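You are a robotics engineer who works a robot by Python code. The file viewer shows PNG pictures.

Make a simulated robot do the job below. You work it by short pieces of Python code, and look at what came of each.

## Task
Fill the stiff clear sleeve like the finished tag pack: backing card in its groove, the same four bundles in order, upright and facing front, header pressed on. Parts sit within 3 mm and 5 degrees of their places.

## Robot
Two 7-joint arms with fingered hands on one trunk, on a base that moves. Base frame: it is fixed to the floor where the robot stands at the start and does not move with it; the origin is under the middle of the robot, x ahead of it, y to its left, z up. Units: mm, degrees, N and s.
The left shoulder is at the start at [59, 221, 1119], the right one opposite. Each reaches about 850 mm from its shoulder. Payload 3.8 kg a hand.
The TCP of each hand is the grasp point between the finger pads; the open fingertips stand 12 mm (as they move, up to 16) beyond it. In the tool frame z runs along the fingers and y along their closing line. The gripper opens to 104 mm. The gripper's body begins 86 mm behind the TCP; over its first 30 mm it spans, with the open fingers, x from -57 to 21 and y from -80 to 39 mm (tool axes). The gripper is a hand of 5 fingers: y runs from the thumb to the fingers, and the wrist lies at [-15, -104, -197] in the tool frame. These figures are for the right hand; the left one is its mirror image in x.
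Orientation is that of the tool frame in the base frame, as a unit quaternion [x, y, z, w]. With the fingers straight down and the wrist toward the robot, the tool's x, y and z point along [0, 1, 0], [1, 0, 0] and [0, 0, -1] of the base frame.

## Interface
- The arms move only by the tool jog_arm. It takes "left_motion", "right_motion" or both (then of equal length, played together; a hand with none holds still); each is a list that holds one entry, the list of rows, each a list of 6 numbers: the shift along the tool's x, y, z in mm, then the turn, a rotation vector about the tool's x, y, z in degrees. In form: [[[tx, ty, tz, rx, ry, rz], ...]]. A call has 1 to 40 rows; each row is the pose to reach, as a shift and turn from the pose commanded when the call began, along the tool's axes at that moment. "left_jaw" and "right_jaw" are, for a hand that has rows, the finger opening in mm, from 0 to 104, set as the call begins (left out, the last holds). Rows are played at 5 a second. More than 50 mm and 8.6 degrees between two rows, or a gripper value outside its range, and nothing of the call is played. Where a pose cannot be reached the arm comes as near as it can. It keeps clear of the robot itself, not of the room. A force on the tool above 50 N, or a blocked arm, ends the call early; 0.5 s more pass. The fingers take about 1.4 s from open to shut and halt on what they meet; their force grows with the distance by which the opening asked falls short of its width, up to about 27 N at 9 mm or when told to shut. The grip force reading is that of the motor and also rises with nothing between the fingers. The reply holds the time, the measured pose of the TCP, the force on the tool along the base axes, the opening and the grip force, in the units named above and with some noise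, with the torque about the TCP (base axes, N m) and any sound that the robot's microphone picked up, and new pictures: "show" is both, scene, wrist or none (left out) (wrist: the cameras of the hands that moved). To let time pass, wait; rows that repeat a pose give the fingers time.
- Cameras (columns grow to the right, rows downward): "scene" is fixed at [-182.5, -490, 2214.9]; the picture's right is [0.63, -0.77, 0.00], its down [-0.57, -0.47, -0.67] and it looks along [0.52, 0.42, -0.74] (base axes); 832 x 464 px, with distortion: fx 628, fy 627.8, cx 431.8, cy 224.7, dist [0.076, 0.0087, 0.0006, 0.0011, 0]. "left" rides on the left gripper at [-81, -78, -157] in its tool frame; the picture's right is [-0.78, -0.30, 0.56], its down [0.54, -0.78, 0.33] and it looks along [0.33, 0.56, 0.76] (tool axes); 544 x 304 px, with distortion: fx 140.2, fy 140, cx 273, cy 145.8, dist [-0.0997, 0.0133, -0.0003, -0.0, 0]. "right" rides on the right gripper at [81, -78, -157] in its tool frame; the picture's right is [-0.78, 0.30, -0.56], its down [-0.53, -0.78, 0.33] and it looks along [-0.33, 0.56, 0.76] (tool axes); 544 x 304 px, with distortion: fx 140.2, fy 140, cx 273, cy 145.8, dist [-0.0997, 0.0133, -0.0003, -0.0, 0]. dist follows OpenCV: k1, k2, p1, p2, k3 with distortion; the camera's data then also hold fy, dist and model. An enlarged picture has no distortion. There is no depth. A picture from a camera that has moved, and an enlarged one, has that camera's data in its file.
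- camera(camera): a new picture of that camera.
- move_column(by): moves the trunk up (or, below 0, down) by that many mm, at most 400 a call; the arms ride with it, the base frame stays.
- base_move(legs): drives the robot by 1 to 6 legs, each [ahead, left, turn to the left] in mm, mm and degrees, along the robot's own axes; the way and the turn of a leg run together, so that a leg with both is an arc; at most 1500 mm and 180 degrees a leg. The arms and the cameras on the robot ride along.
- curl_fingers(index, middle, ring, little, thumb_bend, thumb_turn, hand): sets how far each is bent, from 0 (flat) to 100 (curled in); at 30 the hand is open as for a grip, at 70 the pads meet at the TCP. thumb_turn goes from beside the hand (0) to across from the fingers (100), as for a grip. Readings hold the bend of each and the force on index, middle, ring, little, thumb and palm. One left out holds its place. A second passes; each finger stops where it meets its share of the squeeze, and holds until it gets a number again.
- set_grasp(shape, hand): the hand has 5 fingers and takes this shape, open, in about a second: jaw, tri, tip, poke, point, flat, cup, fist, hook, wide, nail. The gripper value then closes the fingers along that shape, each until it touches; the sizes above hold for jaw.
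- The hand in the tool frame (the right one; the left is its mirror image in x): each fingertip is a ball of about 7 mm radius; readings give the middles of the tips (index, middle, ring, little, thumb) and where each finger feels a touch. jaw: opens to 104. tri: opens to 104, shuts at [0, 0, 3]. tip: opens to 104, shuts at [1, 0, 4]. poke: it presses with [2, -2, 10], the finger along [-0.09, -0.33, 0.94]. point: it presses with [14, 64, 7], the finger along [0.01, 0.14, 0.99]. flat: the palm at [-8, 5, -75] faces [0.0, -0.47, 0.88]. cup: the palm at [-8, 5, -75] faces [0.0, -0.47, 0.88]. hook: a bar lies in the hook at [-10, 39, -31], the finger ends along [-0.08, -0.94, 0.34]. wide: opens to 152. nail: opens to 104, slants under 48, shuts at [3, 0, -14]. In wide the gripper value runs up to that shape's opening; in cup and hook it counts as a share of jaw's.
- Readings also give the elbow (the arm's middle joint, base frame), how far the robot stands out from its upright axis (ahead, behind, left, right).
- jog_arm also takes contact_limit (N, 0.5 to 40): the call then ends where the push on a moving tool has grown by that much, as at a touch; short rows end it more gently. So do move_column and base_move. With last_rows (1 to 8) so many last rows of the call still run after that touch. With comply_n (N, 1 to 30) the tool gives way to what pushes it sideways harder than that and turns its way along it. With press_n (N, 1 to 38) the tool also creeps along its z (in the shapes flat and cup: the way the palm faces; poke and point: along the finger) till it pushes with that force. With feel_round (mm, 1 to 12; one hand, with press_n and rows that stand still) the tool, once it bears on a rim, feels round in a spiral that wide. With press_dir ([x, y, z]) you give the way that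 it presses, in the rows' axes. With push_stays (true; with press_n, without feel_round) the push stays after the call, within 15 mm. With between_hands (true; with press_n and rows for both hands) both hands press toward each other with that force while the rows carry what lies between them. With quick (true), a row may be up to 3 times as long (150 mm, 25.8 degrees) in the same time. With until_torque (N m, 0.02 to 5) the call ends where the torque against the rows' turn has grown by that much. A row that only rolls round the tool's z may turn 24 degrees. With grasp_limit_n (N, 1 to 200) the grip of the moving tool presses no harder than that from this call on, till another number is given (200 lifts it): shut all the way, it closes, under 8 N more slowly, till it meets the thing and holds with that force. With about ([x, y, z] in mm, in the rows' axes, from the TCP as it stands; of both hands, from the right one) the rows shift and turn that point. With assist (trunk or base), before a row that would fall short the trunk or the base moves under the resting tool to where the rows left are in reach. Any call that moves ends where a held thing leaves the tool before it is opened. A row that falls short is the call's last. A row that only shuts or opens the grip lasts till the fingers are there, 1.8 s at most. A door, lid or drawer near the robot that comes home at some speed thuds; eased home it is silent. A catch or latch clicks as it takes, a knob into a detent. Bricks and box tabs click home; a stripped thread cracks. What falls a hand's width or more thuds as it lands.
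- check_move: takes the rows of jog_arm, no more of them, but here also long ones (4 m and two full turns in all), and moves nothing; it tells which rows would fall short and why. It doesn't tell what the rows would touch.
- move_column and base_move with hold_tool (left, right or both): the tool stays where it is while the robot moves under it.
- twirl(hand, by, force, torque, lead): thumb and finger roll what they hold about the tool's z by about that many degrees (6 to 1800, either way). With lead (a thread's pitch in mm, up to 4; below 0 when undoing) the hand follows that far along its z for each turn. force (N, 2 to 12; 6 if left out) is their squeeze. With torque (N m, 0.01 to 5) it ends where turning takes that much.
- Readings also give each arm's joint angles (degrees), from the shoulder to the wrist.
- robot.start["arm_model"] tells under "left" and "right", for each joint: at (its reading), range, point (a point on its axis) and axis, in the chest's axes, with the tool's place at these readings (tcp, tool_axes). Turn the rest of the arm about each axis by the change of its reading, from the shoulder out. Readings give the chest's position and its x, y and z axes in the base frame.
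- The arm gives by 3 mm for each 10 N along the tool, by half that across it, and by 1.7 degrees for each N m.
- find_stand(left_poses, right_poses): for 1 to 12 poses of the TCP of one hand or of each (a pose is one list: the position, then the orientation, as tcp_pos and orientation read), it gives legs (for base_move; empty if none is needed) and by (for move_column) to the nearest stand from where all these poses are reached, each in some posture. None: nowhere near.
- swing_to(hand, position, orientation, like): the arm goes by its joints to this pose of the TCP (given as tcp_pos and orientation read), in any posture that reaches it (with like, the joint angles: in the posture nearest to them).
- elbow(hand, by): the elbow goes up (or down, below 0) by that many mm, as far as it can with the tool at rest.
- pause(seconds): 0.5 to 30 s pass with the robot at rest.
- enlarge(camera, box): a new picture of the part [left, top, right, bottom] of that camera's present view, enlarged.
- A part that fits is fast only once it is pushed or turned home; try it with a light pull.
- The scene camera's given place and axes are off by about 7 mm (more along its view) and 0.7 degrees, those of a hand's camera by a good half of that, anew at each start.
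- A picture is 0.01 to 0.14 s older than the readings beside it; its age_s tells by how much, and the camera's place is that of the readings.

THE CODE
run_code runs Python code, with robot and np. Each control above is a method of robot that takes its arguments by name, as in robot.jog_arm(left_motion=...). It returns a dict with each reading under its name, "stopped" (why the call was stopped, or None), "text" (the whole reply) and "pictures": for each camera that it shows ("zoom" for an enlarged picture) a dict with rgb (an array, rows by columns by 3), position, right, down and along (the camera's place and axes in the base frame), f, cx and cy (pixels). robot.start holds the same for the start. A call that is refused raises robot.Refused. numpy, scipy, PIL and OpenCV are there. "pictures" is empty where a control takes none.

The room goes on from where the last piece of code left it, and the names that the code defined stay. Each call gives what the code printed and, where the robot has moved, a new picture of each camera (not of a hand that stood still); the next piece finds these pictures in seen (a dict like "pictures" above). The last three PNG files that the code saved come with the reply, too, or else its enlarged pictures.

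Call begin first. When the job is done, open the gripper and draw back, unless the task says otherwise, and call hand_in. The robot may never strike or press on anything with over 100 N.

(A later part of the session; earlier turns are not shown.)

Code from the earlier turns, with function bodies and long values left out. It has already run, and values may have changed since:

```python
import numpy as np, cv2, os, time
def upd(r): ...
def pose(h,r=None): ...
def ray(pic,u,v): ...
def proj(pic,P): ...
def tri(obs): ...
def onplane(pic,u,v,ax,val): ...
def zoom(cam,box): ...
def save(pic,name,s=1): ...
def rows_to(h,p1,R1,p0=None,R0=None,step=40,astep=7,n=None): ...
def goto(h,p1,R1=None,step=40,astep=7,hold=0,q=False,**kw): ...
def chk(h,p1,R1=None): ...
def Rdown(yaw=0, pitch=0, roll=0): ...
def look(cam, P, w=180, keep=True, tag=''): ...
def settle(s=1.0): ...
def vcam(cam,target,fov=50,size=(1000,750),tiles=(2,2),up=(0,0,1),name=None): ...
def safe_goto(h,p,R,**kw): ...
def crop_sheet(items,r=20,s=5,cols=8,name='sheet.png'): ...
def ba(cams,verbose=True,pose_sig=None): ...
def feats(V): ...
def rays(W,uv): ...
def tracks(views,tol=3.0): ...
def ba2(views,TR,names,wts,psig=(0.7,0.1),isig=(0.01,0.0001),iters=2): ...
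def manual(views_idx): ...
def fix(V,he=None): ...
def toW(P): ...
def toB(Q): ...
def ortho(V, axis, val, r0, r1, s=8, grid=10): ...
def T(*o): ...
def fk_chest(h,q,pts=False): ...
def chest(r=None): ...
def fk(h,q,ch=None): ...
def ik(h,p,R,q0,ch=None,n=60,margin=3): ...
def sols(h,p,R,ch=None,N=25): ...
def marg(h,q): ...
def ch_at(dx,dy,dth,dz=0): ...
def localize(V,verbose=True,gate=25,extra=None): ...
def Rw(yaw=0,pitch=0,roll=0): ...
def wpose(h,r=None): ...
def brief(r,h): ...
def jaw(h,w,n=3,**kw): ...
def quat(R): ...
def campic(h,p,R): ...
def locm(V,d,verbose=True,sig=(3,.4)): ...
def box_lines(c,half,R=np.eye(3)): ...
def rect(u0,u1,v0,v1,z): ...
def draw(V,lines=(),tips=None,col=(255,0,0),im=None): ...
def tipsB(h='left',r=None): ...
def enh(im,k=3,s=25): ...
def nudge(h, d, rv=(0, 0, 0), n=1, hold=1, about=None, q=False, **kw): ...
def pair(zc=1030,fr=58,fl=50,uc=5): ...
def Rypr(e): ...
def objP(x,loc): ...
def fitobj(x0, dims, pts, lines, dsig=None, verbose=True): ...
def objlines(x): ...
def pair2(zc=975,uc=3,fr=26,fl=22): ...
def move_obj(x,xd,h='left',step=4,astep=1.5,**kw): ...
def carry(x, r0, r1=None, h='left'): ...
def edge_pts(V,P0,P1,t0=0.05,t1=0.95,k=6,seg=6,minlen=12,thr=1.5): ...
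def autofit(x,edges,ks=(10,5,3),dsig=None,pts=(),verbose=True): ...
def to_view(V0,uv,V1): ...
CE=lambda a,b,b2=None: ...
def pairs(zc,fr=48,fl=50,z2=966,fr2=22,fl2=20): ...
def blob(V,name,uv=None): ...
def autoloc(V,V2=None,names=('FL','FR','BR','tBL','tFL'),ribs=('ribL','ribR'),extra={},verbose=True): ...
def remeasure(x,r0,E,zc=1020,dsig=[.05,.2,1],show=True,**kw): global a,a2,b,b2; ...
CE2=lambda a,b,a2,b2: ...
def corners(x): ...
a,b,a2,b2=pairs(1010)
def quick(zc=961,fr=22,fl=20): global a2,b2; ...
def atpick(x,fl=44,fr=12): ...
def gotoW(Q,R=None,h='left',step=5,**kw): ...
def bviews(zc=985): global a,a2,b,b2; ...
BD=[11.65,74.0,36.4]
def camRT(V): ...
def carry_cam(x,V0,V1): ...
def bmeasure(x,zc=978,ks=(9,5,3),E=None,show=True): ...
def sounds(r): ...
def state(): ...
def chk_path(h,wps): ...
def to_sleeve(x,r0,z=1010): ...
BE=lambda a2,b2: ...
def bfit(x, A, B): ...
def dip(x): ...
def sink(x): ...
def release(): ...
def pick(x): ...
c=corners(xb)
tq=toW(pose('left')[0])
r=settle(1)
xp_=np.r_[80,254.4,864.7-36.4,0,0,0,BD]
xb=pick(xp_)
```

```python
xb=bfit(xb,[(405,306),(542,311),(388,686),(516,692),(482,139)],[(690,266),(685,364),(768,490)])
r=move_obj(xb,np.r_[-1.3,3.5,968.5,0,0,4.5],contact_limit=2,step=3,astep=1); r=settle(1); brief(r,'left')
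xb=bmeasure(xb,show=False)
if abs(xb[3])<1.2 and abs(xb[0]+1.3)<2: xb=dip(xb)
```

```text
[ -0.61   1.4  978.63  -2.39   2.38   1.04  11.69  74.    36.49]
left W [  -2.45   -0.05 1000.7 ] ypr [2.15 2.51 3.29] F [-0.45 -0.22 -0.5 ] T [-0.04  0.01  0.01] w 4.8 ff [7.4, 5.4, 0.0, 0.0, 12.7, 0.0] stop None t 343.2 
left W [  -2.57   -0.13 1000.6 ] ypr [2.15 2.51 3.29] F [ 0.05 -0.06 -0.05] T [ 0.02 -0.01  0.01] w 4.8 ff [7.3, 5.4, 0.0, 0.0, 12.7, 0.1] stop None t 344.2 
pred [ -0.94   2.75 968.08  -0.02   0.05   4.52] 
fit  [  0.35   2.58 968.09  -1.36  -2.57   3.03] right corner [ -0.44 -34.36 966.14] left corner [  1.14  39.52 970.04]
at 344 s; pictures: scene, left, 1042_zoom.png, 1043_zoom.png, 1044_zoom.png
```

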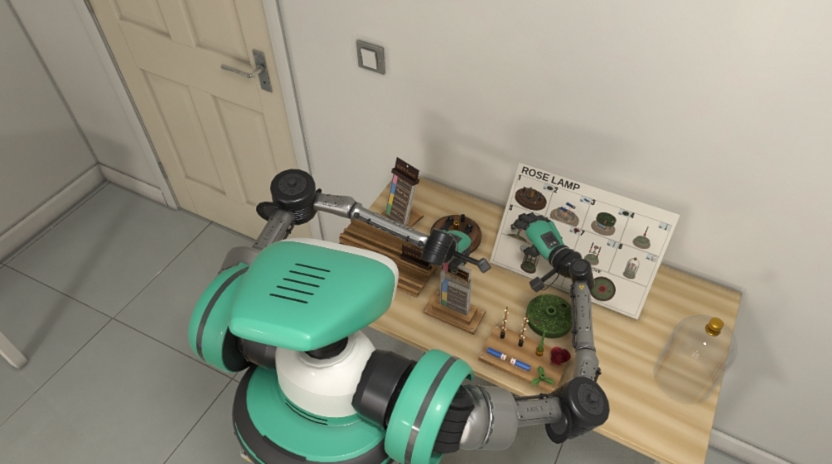

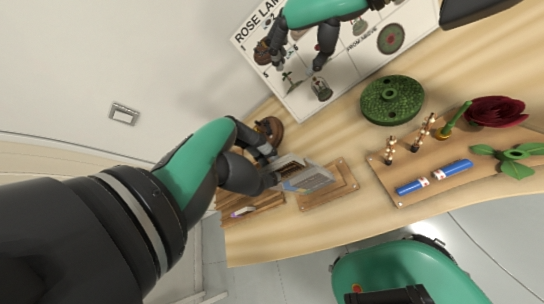

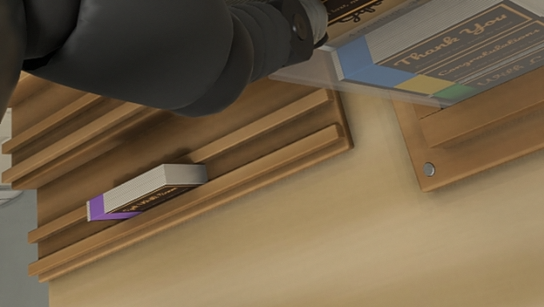

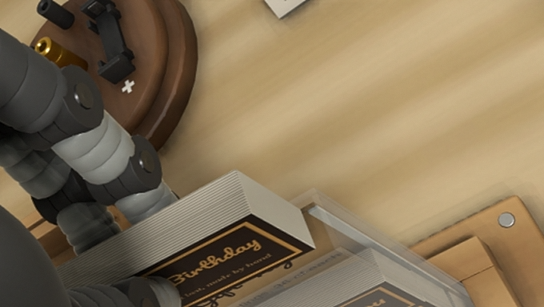

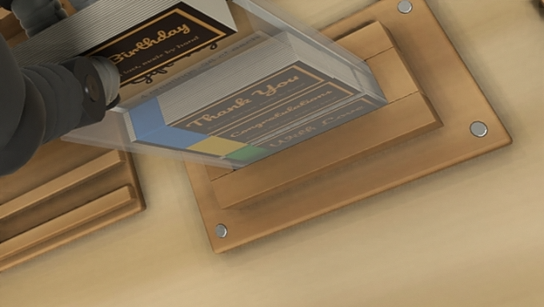

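```python
xb=autofit(xb,BE(a2,b2),ks=(9,5,3),dsig=[.02,.01,.05],verbose=False); print(xb)
r=move_obj(xb,np.r_[-1.3,3.5,968.5,0,0,4.5],contact_limit=2,step=3,astep=1); r=settle(1); brief(r,'left'); print(r['left_fingertips'],r['left_touch'])
xb=bmeasure(xb,ks=(14,9,5,3))
```

```text
[  0.27   2.36 968.11  -1.18  -3.02   2.74  11.71  74.    36.34]
left W [  -1.94    0.97 1000.9 ] ypr [ 3.14 -0.45  5.45] F [-0.18  0.14 -0.7 ] T [-0.   -0.01  0.02] w 4.8 ff [7.3, 5.4, 0.1, 0.0, 12.8, 0.1] stop None t 345.4 
left W [  -1.92    1.07 1000.8 ] ypr [ 3.14 -0.45  5.45] F [-0.15 -0.22 -0.15] T [ 0.01 -0.    0.02] w 4.8 ff [7.4, 5.4, 0.1, 0.1, 12.7, 0.1] stop None t 346.4 
[[-9.8, 7.9, 3.9], [8.6, 10.1, 3.6], [25.3, -5.3, -64.6], [36.8, -5.9, -70.7], [-0.1, -12.5, 3.2]] [[-9.6, 3.9, 4.4], [9.3, 4.3, 3.8], None, None, [0.2, -6.5, 3.3]]
pred [ -1.24   3.51 968.85  -0.11  -0.02   4.69] 
fit  [ -1.21   2.46 968.81  -0.99  -0.45   3.56] right corner [ -1.83 -34.46 966.51] left corner [ -0.6   39.38 971.11]
at 346 s; pictures: scene, v0.png
```

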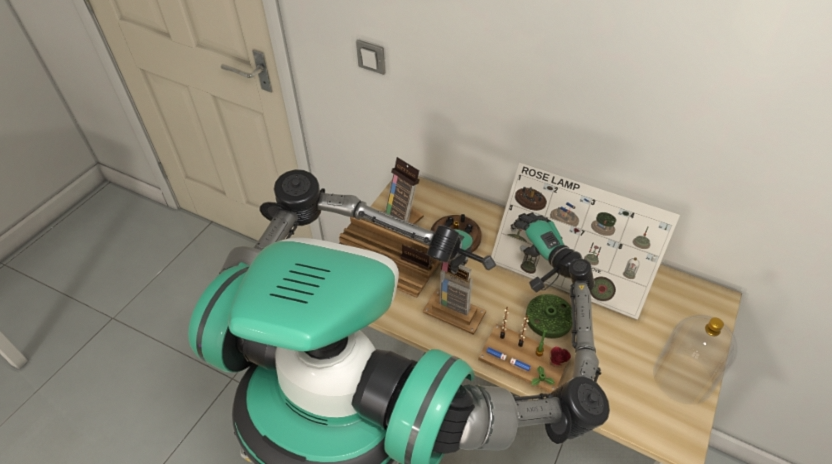

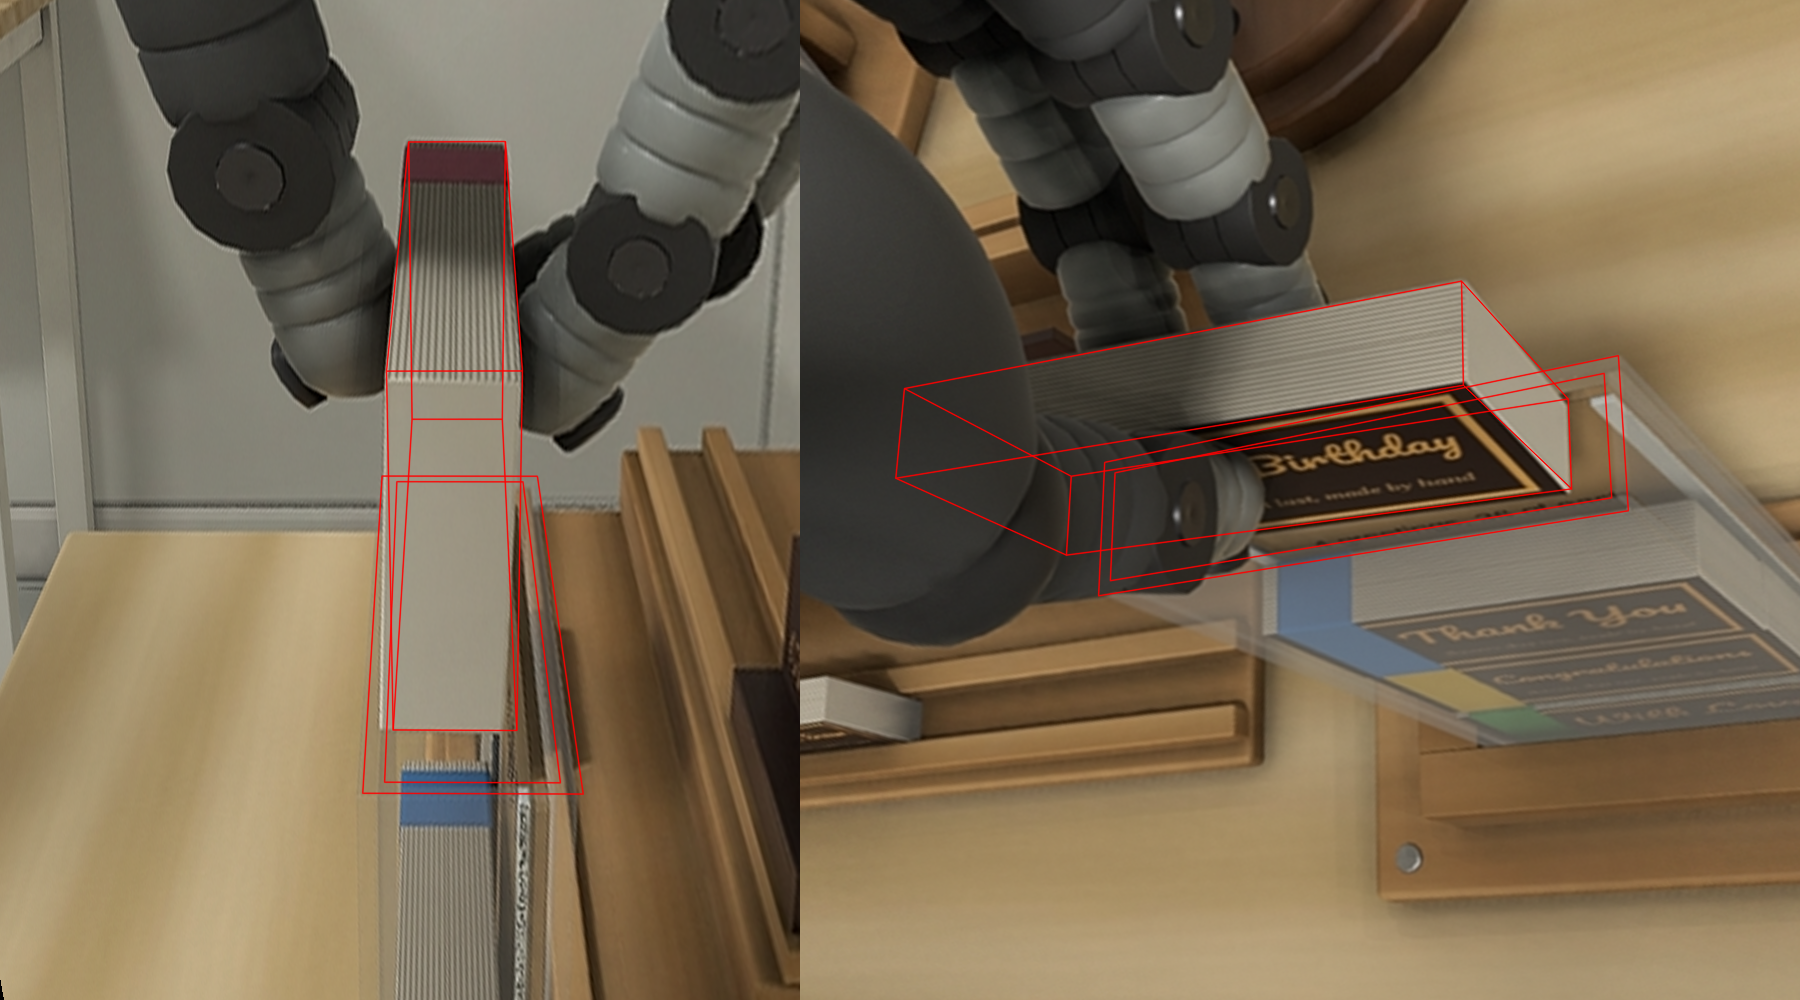

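```python
save(np.hstack([a2['rgb'],b2['rgb']]),'v1.png')
```

```text
at 346 s; pictures: v1.png
```

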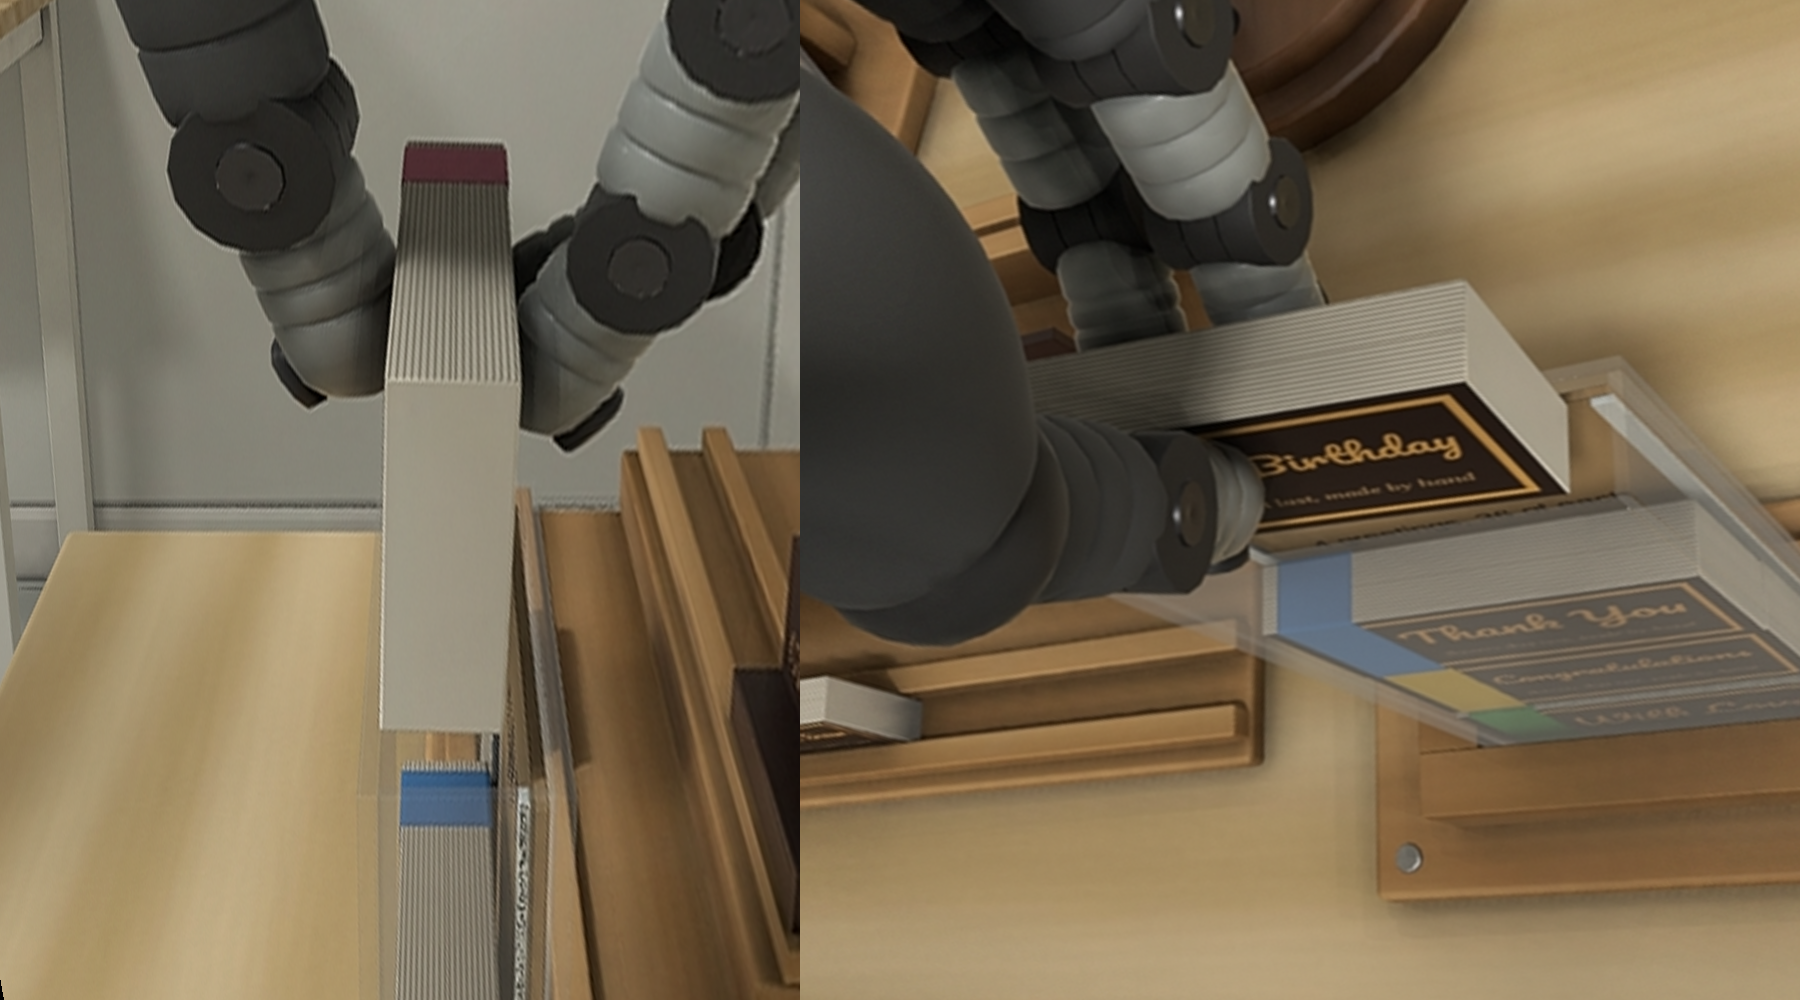

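```python
xb=bfit(xb,[(386,380),(520,382),(380,729),(503,731),(455,141)],[(664,279),(667,381),(768,493)])
r=move_obj(xb,np.r_[-1.4,3.5,967.5,0,0,4.6],contact_limit=2,step=3,astep=1); r=settle(1); brief(r,'left')
xb=bmeasure(xb,ks=(6,4,3)); save(np.hstack([a2['rgb'],b2['rgb']]),'v1.png')
```

```text
[ -2.07   2.3  969.17  -1.18   1.04   4.09  11.65  74.    36.44]
left W [ -0.98   2.21 999.3 ] ypr [4.81 0.68 5.96] F [-0.08  0.12  0.1 ] T [-0.05 -0.02  0.03] w 4.8 ff [7.7, 5.4, 0.0, 0.1, 13.2, 0.1] stop None t 347.4 
left W [ -0.96   2.3  999.3 ] ypr [4.81 0.68 5.96] F [-0.26 -0.02 -0.18] T [-0.04  0.02  0.02] w 4.8 ff [7.7, 5.5, 0.0, 0.0, 13.1, 0.0] stop None t 348.4 
pred [ -1.5    3.51 967.25   0.38  -0.03   4.67] 
fit  [ -1.06   3.49 967.42   0.65  -0.5    5.03] right corner [ -0.61 -33.36 964.18] left corner [ -1.5   40.34 970.66]
at 348 s; pictures: scene, v0.png, v1.png
```

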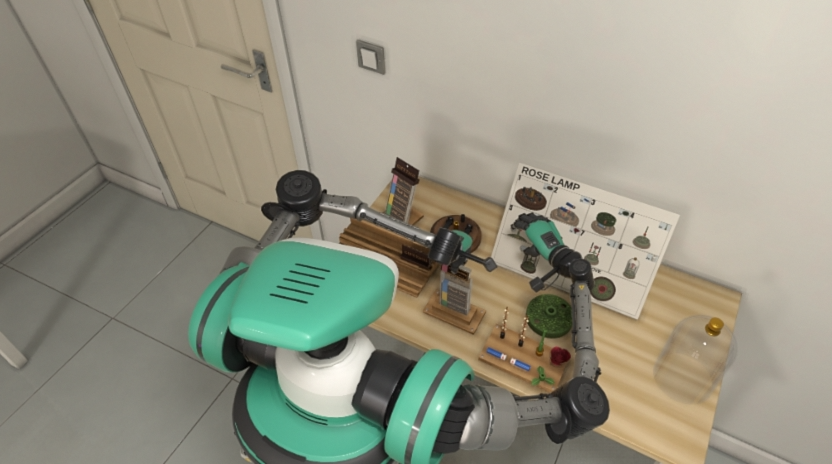

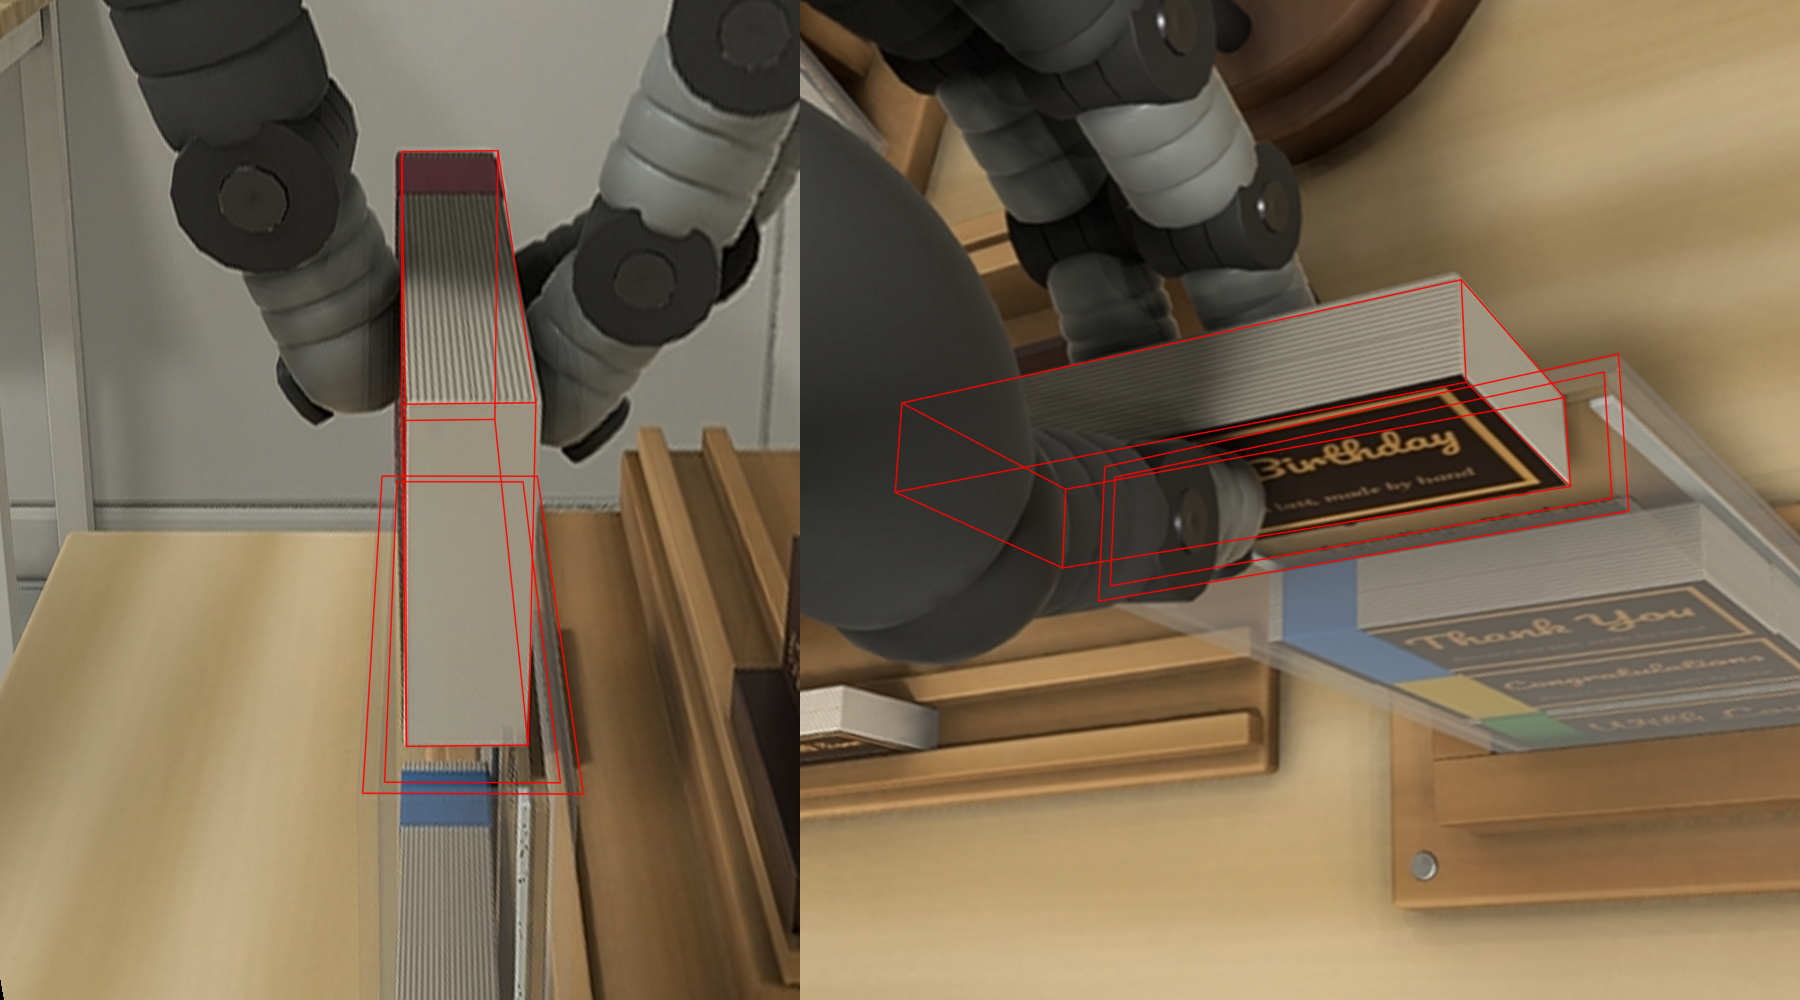

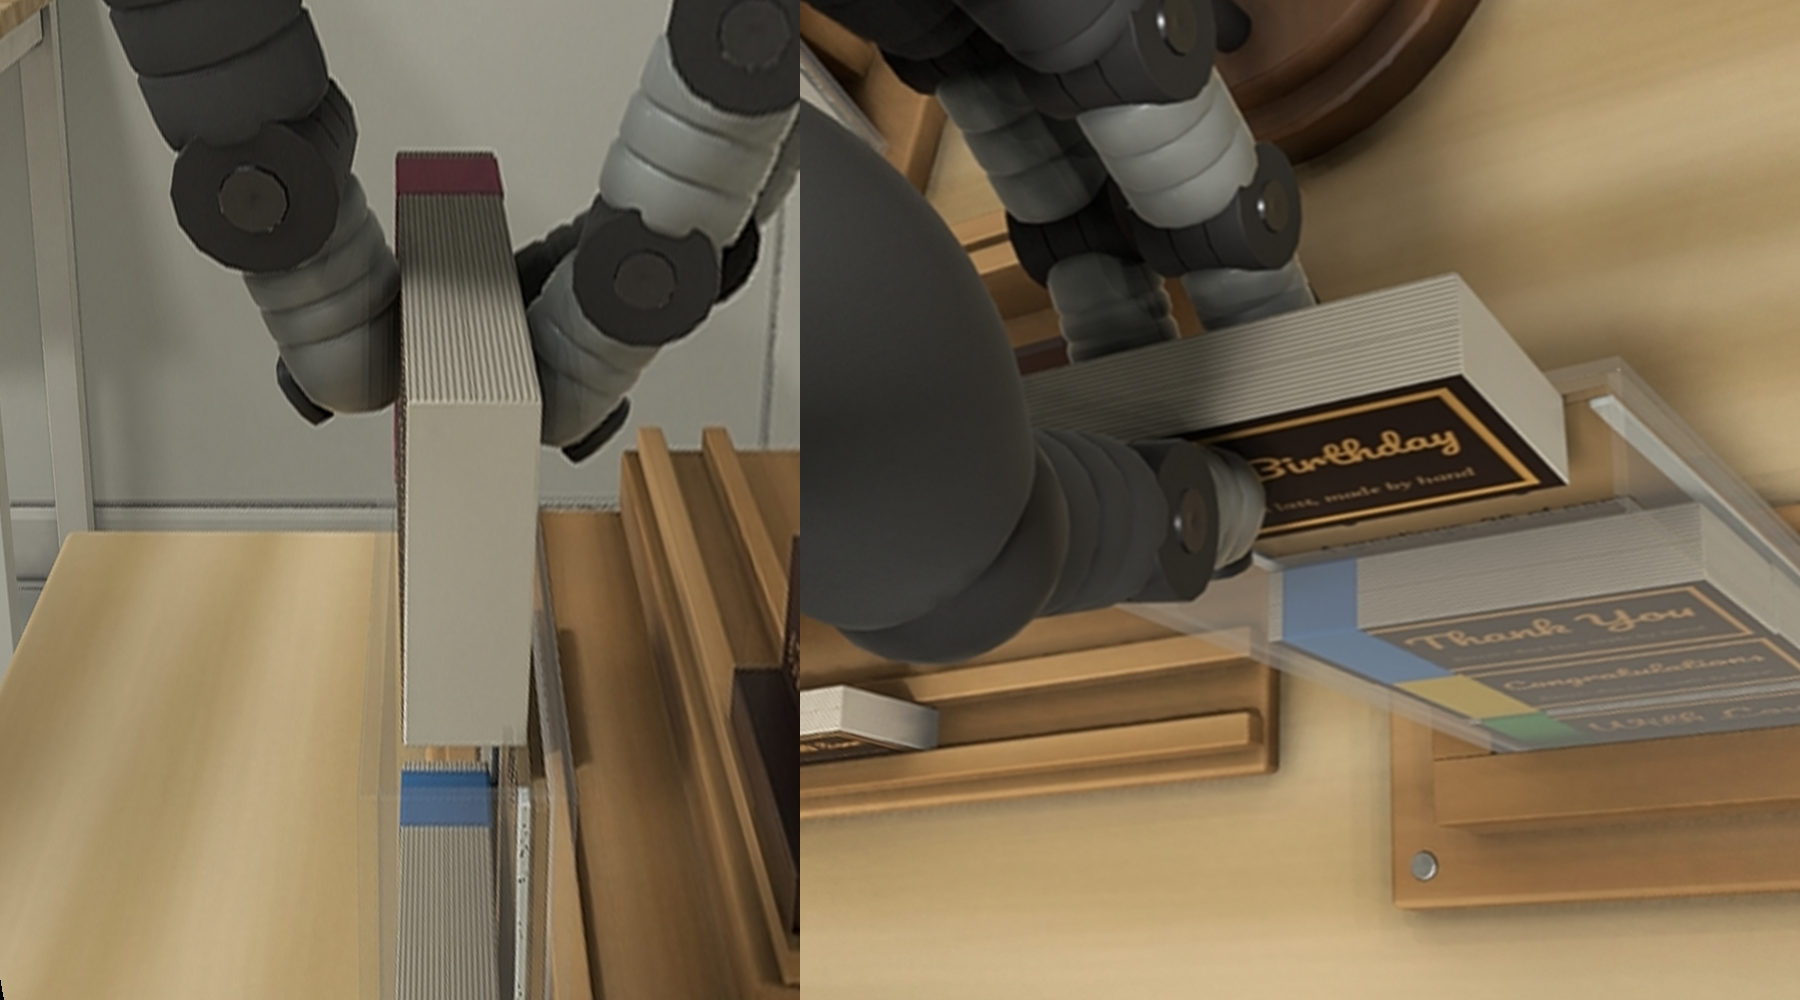

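```python
xb=bfit(xb,[(408,403),(541,402),(405,745),(528,745),(446,152)],[(656,273),(663,374),(767,484)])
_bm=bmeasure
def bmeasure(x,zc=978,ks=(6,4,3),E=None,show=True): return _bm(x,zc,ks,E,show)
xb=dip(xb)
```

```text
[ -1.55   3.47 967.4    1.26   0.46   4.84  11.69  74.    36.43]
left W [ -1.23   1.44 994.5 ] ypr [3.31 1.32 5.8 ] F [-0.35 -0.74  0.1 ] T [ 0.02  0.03 -0.01] w 4.8 ff [7.6, 5.5, 0.1, 0.0, 13.1, 0.0] stop None t 349.4 
pred [ -1.65   3.41 963.22  -0.14  -0.2    4.73] 
fit  [ -1.6    3.41 963.02  -0.02  -0.31   4.35] right corner [ -1.6  -33.48 960.21] left corner [ -1.61  40.3  965.82]
left W [ -2.49   0.77 994.6 ] ypr [3.31 1.32 5.8 ] F [-0.53  0.41 -0.4 ] T [-0.01 -0.03 -0.01] w 4.8 ff [7.7, 5.5, 0.1, 0.0, 13.2, 0.1] stop None t 350.7 
left W [ -3.45  -3.01 995.6 ] ypr [3.31 1.32 5.8 ] F [ 0.73  0.06 -1.4 ] T [0.   0.01 0.  ] w 4.8 ff [7.6, 5.6, 0.1, 0.0, 13.0, 0.0] stop None t 351.9 
pred [ -2.8   -1.95 963.04  -0.01  -0.25   4.35] 
fit  [ -2.87  -2.04 963.12  -0.06  -0.48   4.57] right corner [ -2.89 -38.92 960.18] left corner [ -2.85  34.85 966.07]
at 352 s; pictures: scene, left, v0.png, v1.png
```

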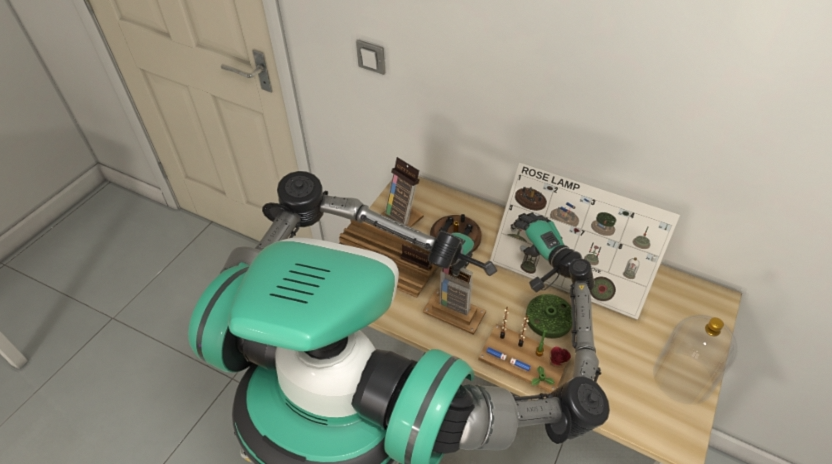

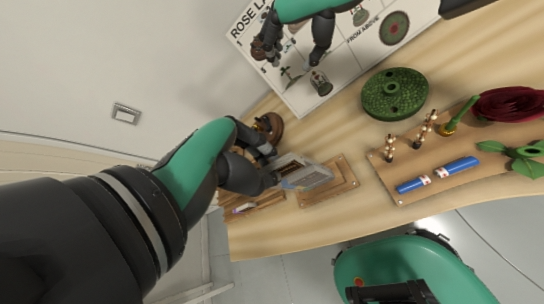

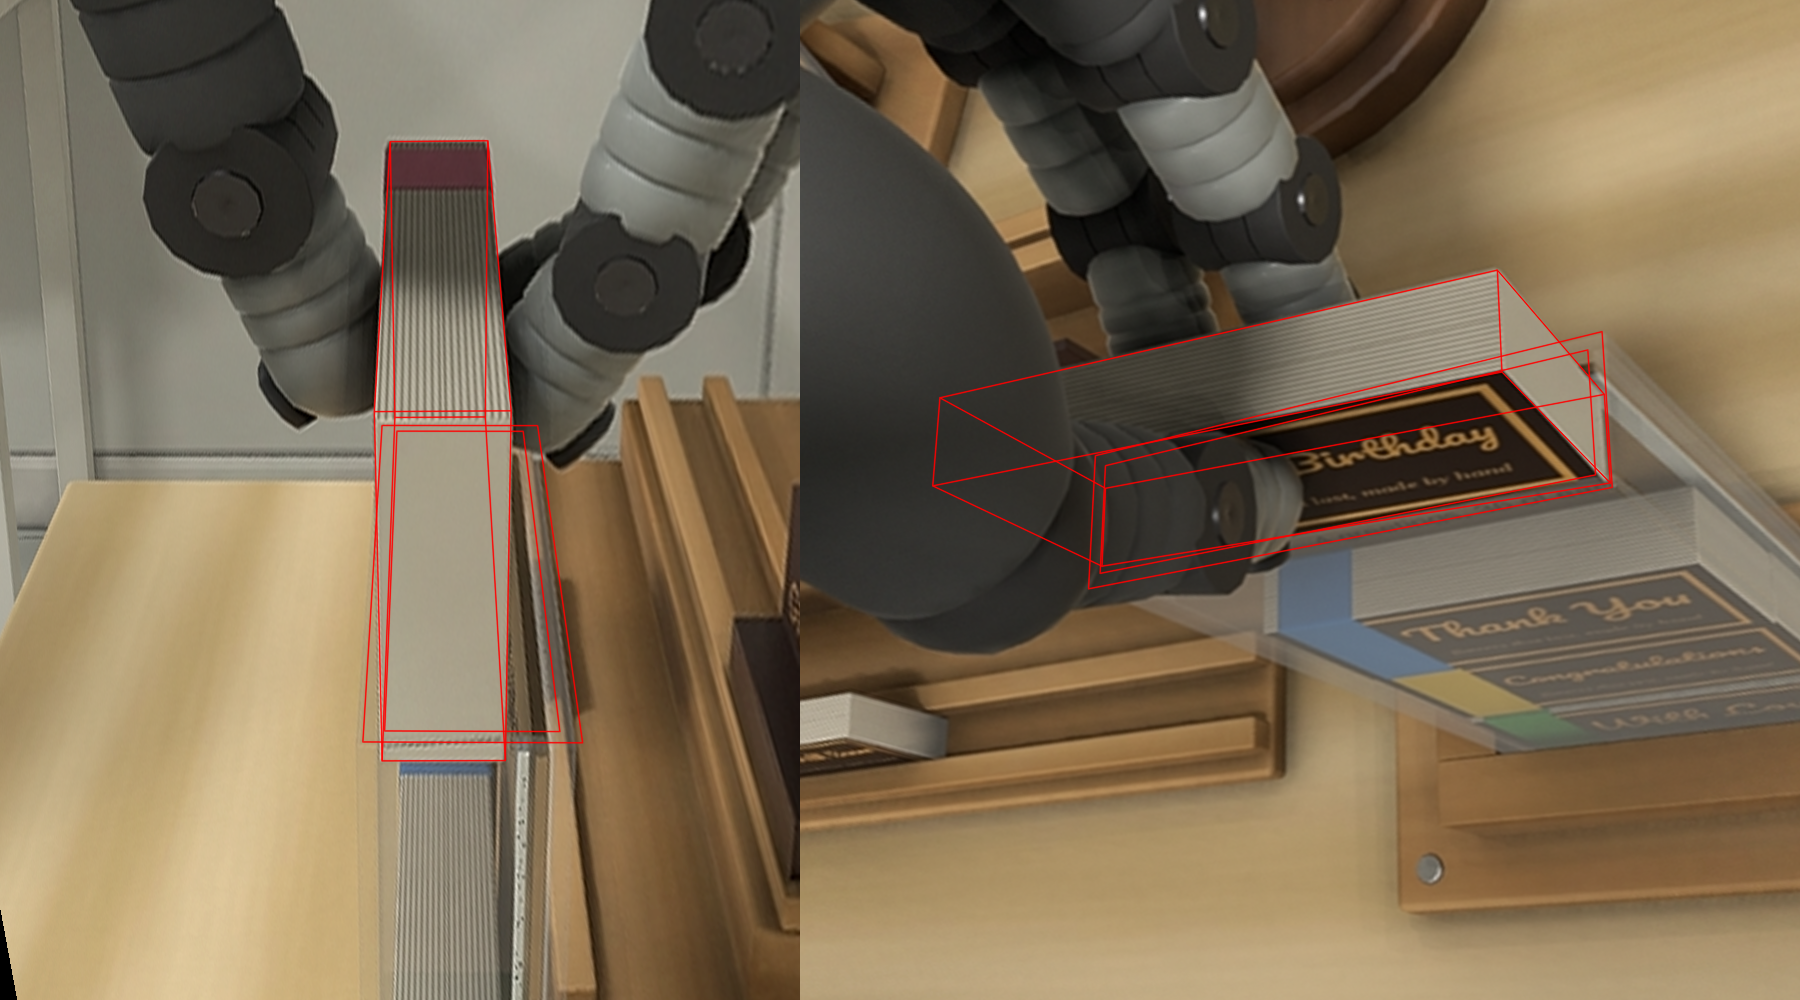

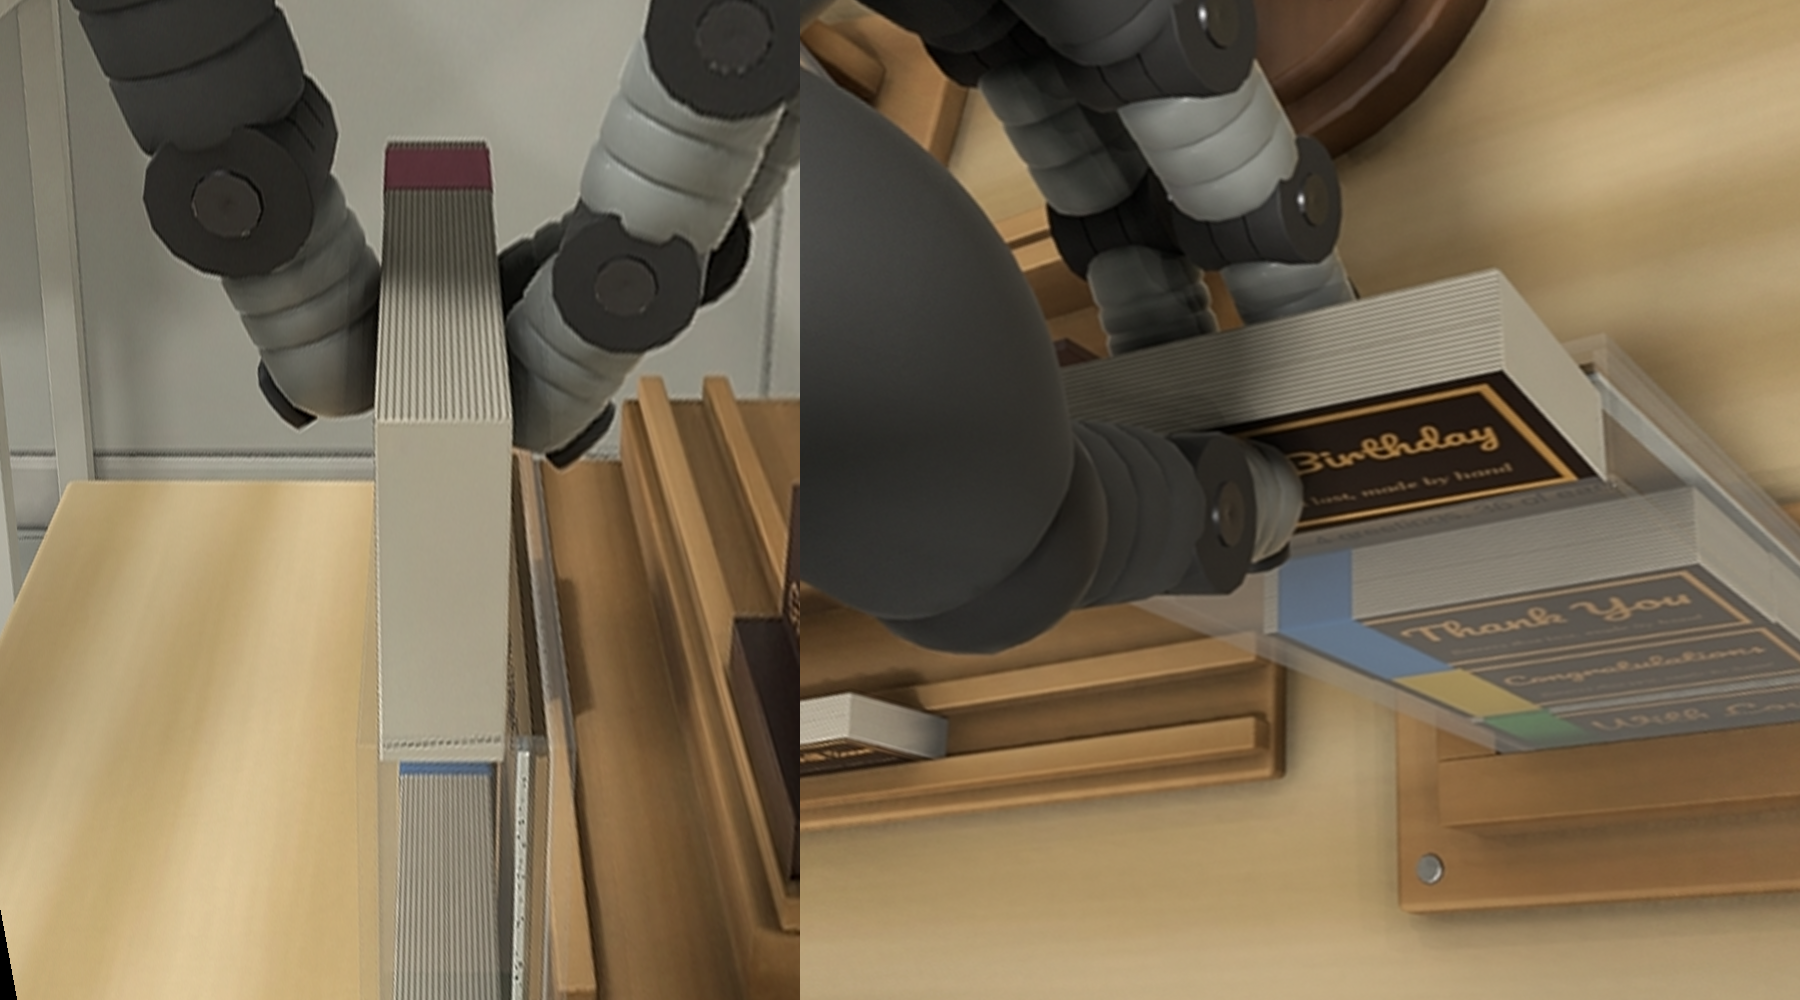

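```python
xb=sink(xb)
print(xb)
```

```text
left W [ -3.02  -1.87 991.4 ] ypr [3.43 0.58 3.19] F [-0.65  0.33 -1.1 ] T [ 0.01 -0.01 -0.01] w 4.8 ff [7.5, 5.6, 0.1, 0.0, 13.0, 0.0] stop None t 354.0 
left W [ -2.92  -1.89 991.5 ] ypr [3.43 0.58 3.19] F [ 0.02  0.05 -0.31] T [-0.02  0.02 -0.02] w 4.8 ff [7.7, 5.7, 0.0, 0.0, 13.1, 0.0] stop None t 354.5 
pred [ -3.03  -1.55 958.15  -0.02  -0.09   2.01] 
fit  [ -3.2   -1.71 958.06   0.04   0.13   1.56] right corner [ -3.17 -38.7  957.05] left corner [ -3.22  35.27 959.07]
left W [ -1.9   -0.36 977.3 ] ypr [3.43 0.94 1.59] F [-1.18  0.24 -0.7 ] T [-0.01 -0.05  0.  ] w 4.8 ff [8.1, 5.5, 0.0, 0.0, 13.0, 0.1] stop None t 356.7 
left W [ -1.86  -0.17 977.3 ] ypr [3.43 0.94 1.59] F [ 0.23 -0.18  0.27] T [-0.01  0.03 -0.03] w 4.8 ff [8.1, 5.5, 0.0, 0.1, 13.1, 0.0] stop None t 357.2 
pred [ -1.75  -0.25 944.96   0.02  -0.17  -0.03] 
fit  [ -1.59  -0.37 944.87  -0.12  -0.37  -0.1 ] right corner [ -1.67 -37.37 944.94] left corner [ -1.51  36.62 944.81]
[ -1.59  -0.37 944.87  -0.12  -0.37  -0.1   11.68  73.99  37.09]
at 357 s; pictures: scene, left, v1.png
```

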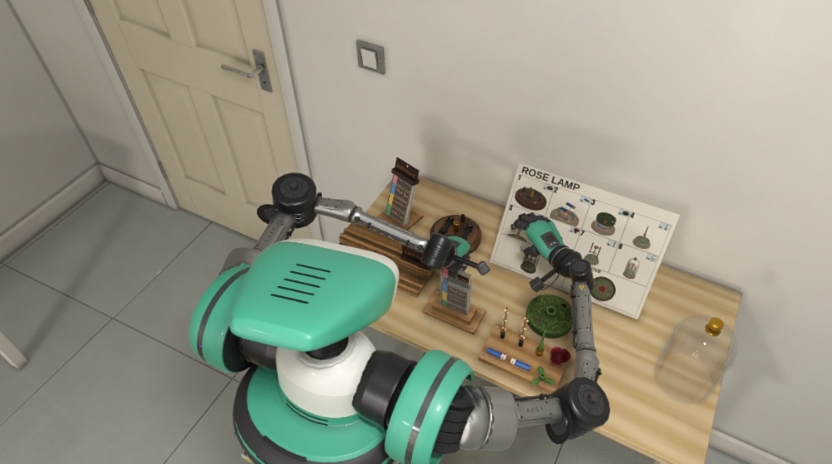

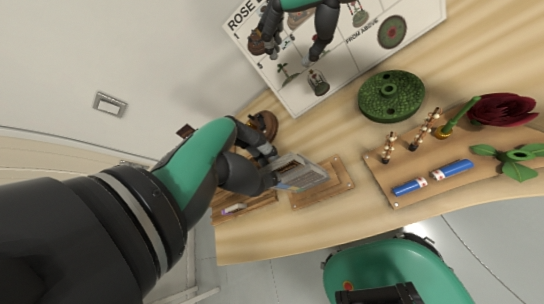

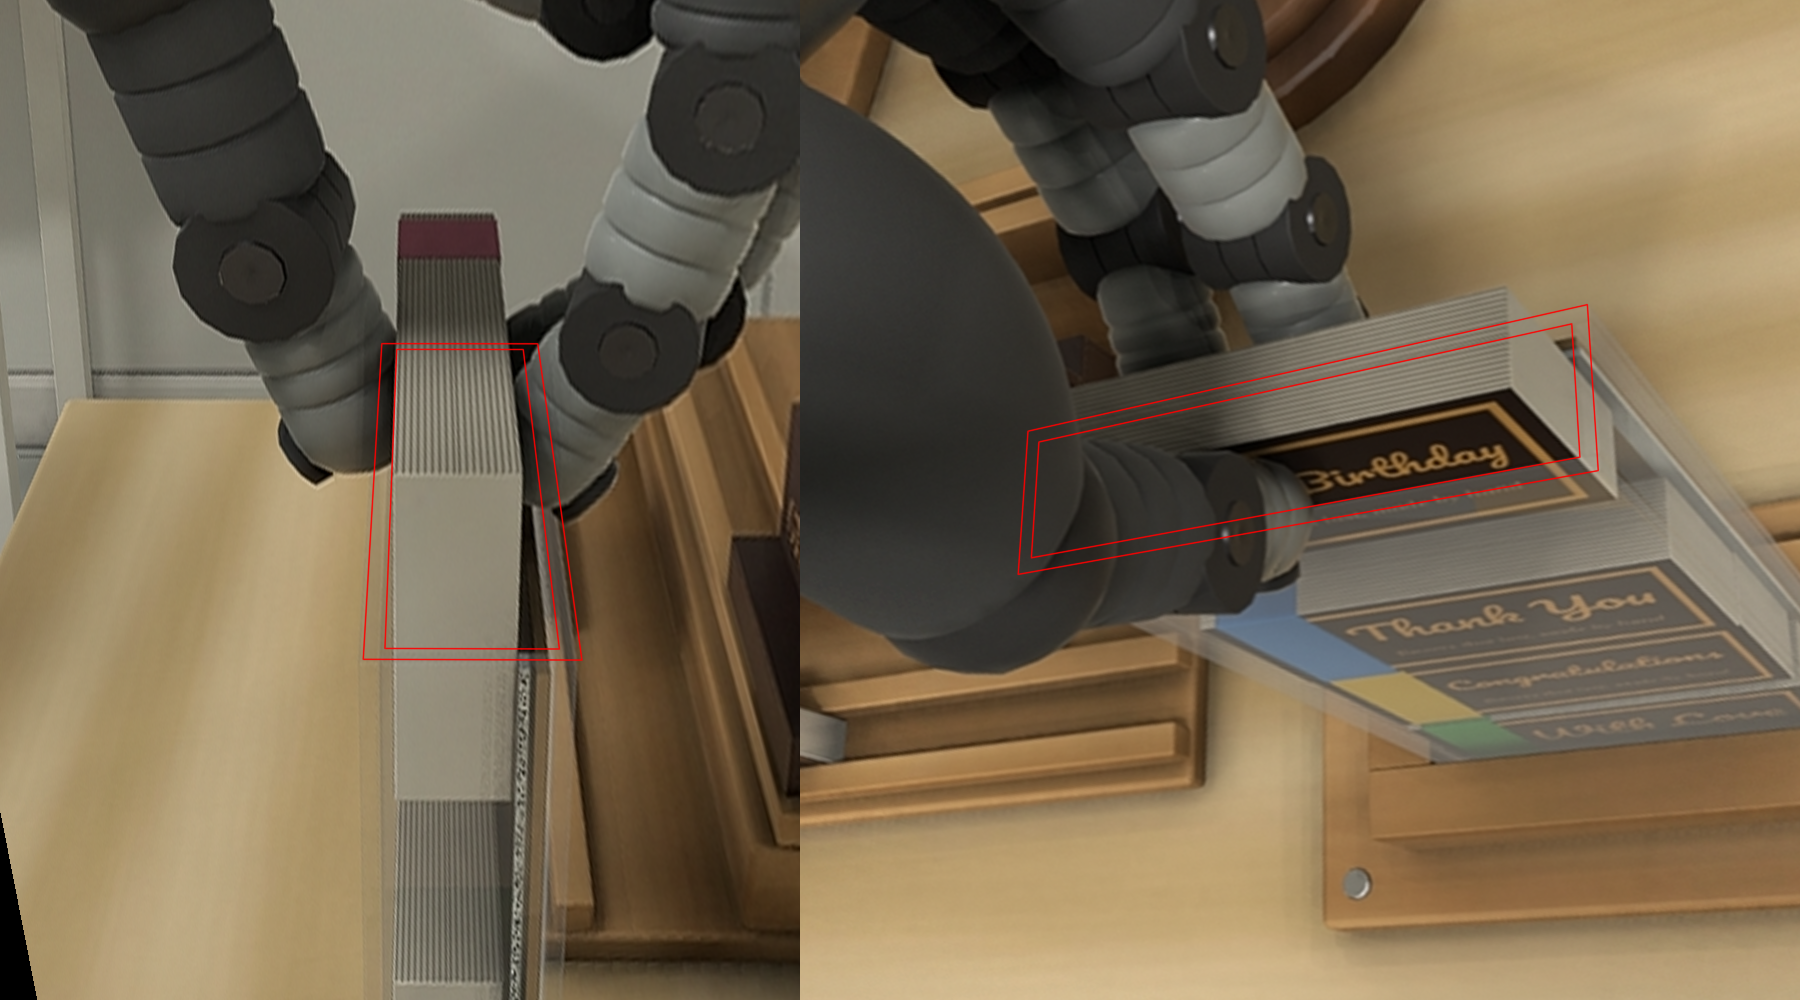

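```python
release()
```

```text
left W [ -1.84  -0.07 977.3 ] ypr [3.43 0.94 1.59] F [0.05 0.08 0.  ] T [0.   0.01 0.02] w 17.0 ff [0.0, 0.1, 0.1, 0.1, 0.0, 0.1] stop None t 359.4 
left W [  -2.84   -0.48 1018.8 ] ypr [3.43 0.94 1.59] F [-1.04 -0.1  -0.6 ] T [-0.   -0.02  0.02] w 17.0 ff [0.0, 0.1, 0.0, 0.1, 0.0, 0.1] stop None t 361.0 
[]
at 362 s; pictures: scene, left, v0.png, v1.png
```

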